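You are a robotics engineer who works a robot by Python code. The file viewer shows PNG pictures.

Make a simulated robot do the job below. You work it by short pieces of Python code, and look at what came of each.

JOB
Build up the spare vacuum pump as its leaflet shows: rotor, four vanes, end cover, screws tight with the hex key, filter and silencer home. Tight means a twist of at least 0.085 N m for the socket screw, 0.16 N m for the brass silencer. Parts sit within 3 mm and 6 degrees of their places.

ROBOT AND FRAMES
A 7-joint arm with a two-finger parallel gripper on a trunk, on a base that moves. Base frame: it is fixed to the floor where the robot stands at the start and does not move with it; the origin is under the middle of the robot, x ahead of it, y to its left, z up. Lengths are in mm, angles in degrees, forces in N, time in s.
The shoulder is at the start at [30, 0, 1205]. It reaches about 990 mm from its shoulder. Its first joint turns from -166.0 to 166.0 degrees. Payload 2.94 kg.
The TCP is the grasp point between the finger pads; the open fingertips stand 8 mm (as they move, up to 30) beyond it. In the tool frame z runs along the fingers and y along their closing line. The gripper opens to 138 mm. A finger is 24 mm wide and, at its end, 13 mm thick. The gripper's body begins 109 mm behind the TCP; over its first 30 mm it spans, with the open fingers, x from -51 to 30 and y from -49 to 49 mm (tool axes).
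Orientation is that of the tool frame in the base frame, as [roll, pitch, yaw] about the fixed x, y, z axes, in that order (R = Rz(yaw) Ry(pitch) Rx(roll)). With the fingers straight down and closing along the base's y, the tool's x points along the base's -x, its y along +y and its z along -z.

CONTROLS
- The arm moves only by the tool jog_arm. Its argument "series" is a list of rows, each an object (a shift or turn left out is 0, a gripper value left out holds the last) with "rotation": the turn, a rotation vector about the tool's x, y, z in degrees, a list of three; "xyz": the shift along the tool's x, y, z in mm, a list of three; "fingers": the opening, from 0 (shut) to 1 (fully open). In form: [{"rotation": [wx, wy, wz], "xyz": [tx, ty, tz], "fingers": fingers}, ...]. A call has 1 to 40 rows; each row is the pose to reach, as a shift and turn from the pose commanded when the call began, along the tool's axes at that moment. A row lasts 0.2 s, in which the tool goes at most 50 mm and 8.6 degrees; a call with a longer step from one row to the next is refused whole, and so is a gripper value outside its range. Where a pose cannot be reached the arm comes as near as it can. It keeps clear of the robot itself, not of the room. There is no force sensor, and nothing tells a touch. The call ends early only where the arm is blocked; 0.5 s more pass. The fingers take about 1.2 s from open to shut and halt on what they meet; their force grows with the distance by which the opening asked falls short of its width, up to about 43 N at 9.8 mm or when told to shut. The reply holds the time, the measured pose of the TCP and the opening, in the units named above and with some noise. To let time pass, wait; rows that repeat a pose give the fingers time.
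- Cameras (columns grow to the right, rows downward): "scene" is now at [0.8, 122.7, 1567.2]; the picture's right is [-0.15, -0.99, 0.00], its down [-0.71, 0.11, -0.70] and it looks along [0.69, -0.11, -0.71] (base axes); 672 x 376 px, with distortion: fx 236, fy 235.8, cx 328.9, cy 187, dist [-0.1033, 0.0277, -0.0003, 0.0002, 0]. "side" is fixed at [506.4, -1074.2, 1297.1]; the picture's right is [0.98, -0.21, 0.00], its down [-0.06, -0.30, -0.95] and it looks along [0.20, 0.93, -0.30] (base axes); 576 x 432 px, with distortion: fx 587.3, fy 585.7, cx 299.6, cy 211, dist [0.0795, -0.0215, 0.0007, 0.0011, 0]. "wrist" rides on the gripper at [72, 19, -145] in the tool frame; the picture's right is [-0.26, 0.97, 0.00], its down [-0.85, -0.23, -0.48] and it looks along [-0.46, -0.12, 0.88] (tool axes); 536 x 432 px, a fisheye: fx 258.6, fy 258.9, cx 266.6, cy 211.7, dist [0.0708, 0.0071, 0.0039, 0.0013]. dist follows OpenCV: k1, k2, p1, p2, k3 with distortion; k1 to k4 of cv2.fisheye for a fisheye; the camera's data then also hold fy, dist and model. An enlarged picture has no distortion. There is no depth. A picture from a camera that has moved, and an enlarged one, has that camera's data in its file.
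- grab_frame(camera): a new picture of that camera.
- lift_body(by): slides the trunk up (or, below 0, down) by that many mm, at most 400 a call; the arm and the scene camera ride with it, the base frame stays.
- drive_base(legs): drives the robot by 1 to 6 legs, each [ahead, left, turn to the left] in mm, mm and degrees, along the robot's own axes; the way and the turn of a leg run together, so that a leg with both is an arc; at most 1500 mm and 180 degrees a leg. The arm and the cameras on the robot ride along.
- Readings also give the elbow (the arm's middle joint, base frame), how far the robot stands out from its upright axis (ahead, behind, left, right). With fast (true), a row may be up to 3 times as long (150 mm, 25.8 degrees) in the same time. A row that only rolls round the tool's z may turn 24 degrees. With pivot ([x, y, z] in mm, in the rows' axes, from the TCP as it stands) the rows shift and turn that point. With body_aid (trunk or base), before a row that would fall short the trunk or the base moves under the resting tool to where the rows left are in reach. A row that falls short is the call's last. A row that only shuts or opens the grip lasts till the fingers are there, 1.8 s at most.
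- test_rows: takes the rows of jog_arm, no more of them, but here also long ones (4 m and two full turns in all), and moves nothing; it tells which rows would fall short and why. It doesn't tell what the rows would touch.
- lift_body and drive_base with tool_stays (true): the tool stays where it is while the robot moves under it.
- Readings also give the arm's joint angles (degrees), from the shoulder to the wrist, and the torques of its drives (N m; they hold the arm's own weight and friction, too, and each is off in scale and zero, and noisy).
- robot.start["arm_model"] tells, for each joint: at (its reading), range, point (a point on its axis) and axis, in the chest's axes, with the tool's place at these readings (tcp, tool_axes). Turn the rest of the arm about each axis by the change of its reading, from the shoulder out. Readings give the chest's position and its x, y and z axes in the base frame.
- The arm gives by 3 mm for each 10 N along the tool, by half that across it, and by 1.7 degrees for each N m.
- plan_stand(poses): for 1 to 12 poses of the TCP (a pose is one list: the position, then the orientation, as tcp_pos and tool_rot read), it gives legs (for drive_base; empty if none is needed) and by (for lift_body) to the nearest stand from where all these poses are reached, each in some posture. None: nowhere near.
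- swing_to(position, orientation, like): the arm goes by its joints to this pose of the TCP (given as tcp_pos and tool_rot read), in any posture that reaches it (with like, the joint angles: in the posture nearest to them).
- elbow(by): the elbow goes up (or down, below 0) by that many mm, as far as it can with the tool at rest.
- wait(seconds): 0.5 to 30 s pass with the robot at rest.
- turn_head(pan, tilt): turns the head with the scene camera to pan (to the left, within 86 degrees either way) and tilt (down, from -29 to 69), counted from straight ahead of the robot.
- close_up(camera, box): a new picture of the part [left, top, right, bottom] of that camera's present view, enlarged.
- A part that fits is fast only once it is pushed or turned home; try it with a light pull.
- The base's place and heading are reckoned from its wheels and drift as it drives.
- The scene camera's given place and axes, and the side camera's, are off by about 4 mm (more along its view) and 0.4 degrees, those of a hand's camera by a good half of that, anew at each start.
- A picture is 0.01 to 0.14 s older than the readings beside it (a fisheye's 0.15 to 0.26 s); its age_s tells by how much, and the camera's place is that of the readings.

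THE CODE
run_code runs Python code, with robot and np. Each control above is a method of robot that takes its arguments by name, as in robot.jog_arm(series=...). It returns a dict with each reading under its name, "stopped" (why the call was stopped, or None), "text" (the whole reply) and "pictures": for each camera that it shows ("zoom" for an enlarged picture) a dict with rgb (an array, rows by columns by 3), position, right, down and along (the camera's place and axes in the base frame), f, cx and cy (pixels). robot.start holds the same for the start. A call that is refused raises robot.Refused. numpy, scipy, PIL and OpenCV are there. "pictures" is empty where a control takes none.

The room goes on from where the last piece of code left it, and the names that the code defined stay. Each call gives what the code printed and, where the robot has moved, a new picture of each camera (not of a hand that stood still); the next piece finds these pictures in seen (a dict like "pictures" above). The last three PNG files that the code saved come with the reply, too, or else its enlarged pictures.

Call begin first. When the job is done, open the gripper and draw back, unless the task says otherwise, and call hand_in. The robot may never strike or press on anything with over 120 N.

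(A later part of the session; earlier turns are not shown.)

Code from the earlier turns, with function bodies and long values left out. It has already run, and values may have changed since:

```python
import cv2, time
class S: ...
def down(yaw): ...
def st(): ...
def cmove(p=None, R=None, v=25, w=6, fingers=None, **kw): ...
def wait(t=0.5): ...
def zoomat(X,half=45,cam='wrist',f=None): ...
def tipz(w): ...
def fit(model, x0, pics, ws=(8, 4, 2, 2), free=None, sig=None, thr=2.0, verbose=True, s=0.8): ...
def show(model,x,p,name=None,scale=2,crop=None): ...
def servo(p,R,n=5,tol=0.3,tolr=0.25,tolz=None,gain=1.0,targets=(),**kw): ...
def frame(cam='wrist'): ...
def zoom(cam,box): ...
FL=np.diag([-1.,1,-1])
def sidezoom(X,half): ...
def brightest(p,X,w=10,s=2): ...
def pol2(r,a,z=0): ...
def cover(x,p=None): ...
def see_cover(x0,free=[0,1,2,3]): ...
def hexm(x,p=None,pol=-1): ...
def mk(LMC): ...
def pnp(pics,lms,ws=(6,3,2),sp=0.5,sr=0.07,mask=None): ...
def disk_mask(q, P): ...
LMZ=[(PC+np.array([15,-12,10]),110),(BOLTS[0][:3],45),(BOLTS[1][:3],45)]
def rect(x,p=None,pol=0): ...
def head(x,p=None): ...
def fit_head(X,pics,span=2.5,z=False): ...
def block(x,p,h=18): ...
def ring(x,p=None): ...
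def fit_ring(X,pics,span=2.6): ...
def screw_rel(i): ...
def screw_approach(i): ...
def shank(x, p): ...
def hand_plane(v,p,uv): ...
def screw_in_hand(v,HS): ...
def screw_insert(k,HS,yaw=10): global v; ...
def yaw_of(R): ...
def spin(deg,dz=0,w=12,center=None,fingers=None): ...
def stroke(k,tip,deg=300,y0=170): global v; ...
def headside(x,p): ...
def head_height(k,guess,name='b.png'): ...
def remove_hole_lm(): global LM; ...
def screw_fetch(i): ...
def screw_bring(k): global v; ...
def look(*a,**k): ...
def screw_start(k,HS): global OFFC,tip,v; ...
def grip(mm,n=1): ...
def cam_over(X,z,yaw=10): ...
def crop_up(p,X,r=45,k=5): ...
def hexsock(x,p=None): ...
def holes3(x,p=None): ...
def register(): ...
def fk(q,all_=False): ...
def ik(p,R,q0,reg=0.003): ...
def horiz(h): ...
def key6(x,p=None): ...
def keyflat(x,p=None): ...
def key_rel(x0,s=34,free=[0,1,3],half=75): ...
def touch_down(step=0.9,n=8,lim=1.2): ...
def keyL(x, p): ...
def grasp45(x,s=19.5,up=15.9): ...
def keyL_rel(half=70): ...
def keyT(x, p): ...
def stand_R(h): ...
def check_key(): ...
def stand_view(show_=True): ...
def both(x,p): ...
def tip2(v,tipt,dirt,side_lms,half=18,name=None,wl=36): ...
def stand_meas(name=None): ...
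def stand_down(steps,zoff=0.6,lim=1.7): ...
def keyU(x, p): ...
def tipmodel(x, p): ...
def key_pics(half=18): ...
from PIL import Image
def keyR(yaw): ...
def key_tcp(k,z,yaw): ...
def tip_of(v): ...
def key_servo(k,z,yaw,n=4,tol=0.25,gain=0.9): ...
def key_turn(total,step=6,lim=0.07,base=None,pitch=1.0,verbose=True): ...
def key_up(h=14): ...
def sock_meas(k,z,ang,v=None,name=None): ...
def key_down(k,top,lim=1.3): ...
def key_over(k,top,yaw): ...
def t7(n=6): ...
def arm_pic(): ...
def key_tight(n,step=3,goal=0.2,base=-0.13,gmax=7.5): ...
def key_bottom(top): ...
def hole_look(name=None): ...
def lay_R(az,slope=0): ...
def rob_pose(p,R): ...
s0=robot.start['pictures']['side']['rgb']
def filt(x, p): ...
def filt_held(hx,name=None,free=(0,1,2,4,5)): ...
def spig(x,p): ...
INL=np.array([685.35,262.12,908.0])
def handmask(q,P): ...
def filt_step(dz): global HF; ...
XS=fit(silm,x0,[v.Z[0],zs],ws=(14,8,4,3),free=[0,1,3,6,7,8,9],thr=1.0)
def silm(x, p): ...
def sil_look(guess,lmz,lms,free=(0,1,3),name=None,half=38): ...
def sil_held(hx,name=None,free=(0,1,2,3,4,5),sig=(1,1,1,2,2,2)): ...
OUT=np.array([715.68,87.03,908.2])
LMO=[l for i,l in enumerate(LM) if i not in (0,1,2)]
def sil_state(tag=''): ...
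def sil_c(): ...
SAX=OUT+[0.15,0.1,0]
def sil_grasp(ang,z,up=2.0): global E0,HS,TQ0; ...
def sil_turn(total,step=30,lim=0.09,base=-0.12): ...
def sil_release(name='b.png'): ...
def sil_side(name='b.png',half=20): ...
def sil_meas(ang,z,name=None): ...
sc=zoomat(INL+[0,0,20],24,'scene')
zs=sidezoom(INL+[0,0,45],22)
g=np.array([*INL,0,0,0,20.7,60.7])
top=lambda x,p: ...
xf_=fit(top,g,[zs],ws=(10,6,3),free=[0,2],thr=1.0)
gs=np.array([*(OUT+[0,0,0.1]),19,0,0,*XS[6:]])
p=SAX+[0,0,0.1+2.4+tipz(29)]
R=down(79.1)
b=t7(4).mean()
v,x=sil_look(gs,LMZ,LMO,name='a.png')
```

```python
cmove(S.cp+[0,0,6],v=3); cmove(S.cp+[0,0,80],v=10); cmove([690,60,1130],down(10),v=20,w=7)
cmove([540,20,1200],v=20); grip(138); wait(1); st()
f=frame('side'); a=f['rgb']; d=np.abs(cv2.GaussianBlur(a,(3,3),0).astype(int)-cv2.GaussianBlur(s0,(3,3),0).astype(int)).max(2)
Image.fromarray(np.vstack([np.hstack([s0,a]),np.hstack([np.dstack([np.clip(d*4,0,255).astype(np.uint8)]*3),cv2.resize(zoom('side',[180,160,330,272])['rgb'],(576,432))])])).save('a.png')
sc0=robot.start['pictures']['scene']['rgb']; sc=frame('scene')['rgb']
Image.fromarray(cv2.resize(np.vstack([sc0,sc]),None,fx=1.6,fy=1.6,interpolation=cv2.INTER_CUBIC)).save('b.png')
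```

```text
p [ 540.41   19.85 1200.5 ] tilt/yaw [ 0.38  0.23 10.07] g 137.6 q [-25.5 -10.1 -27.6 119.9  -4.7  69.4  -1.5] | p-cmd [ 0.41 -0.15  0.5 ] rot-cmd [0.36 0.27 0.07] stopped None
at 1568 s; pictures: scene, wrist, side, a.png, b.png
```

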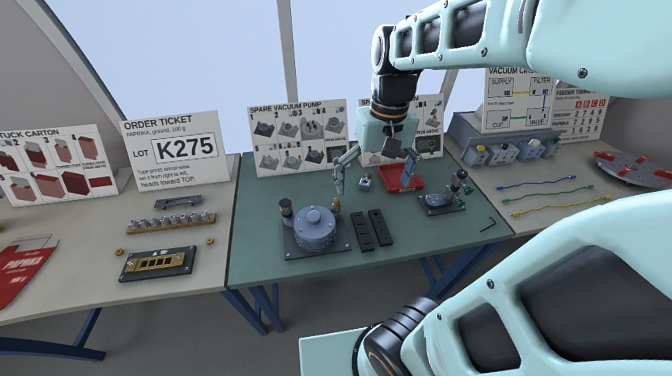

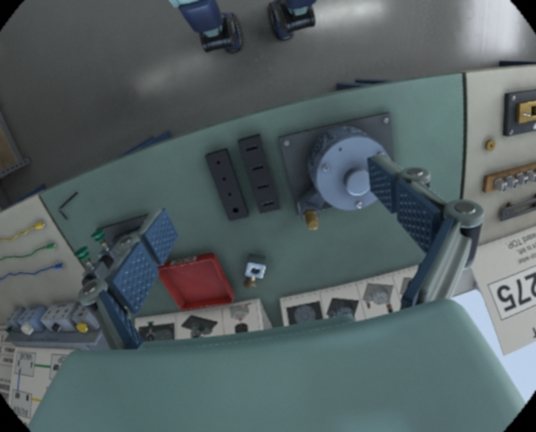

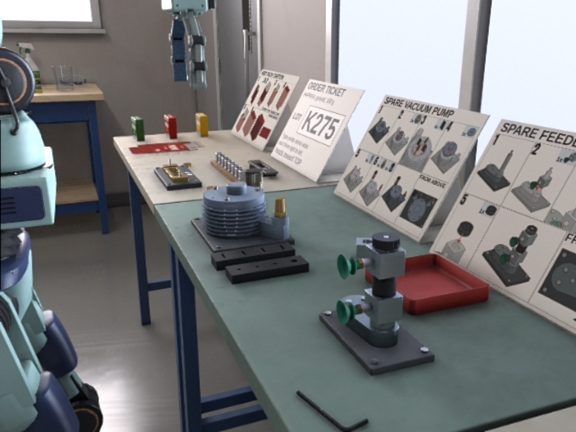

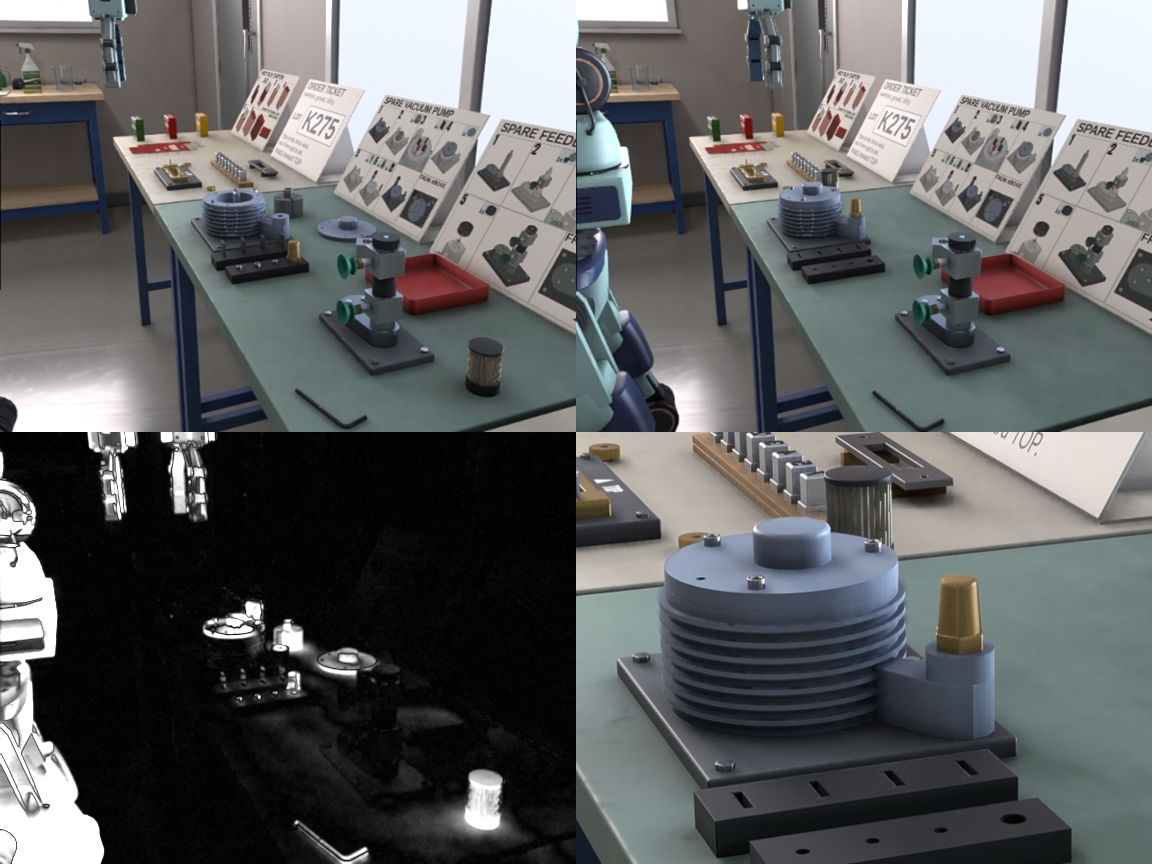

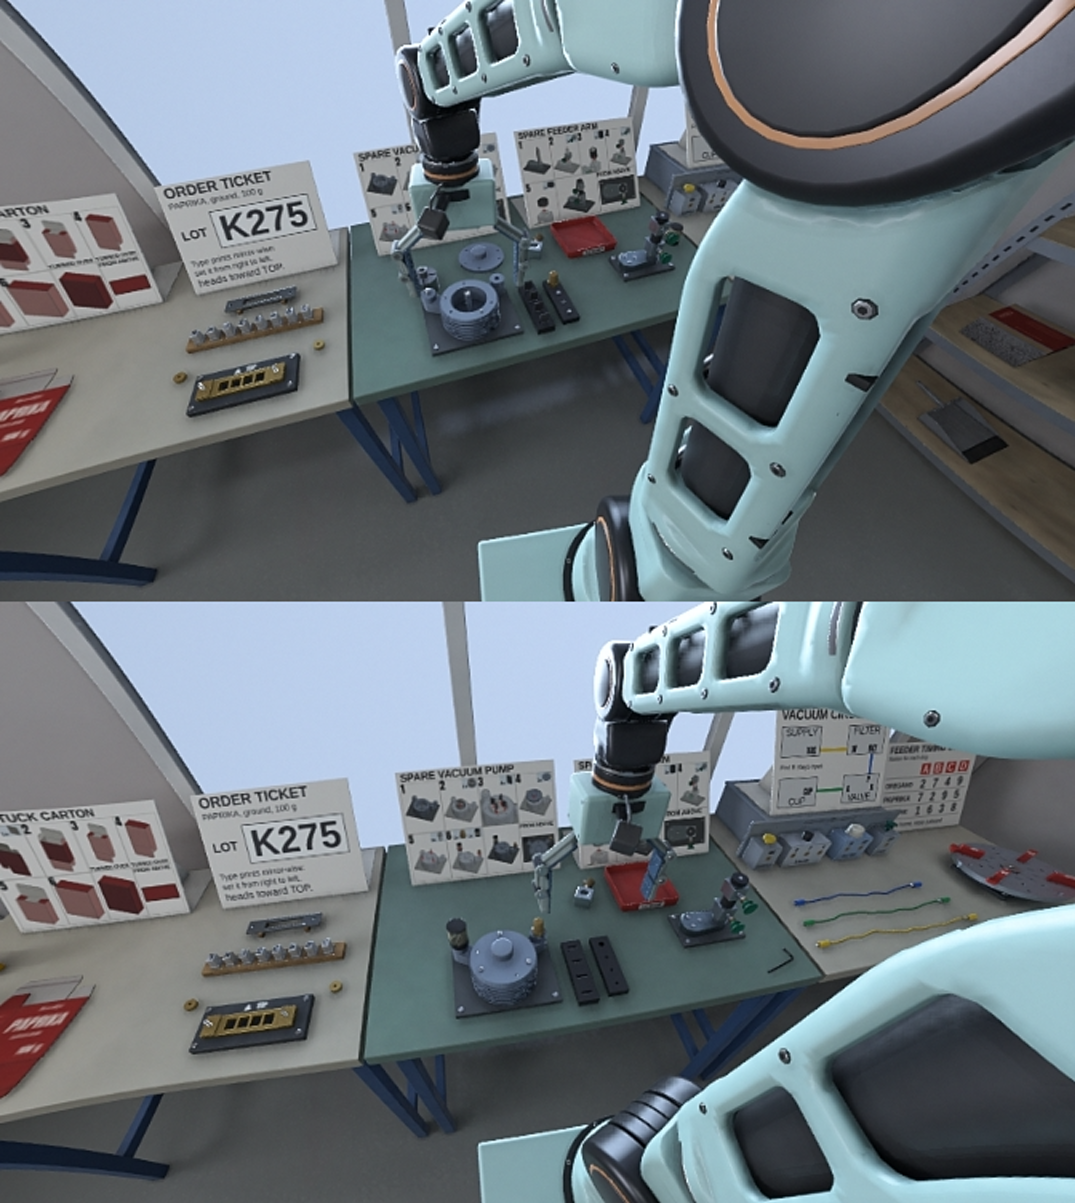

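Request:
hand_in()

```text
Handed in.
```

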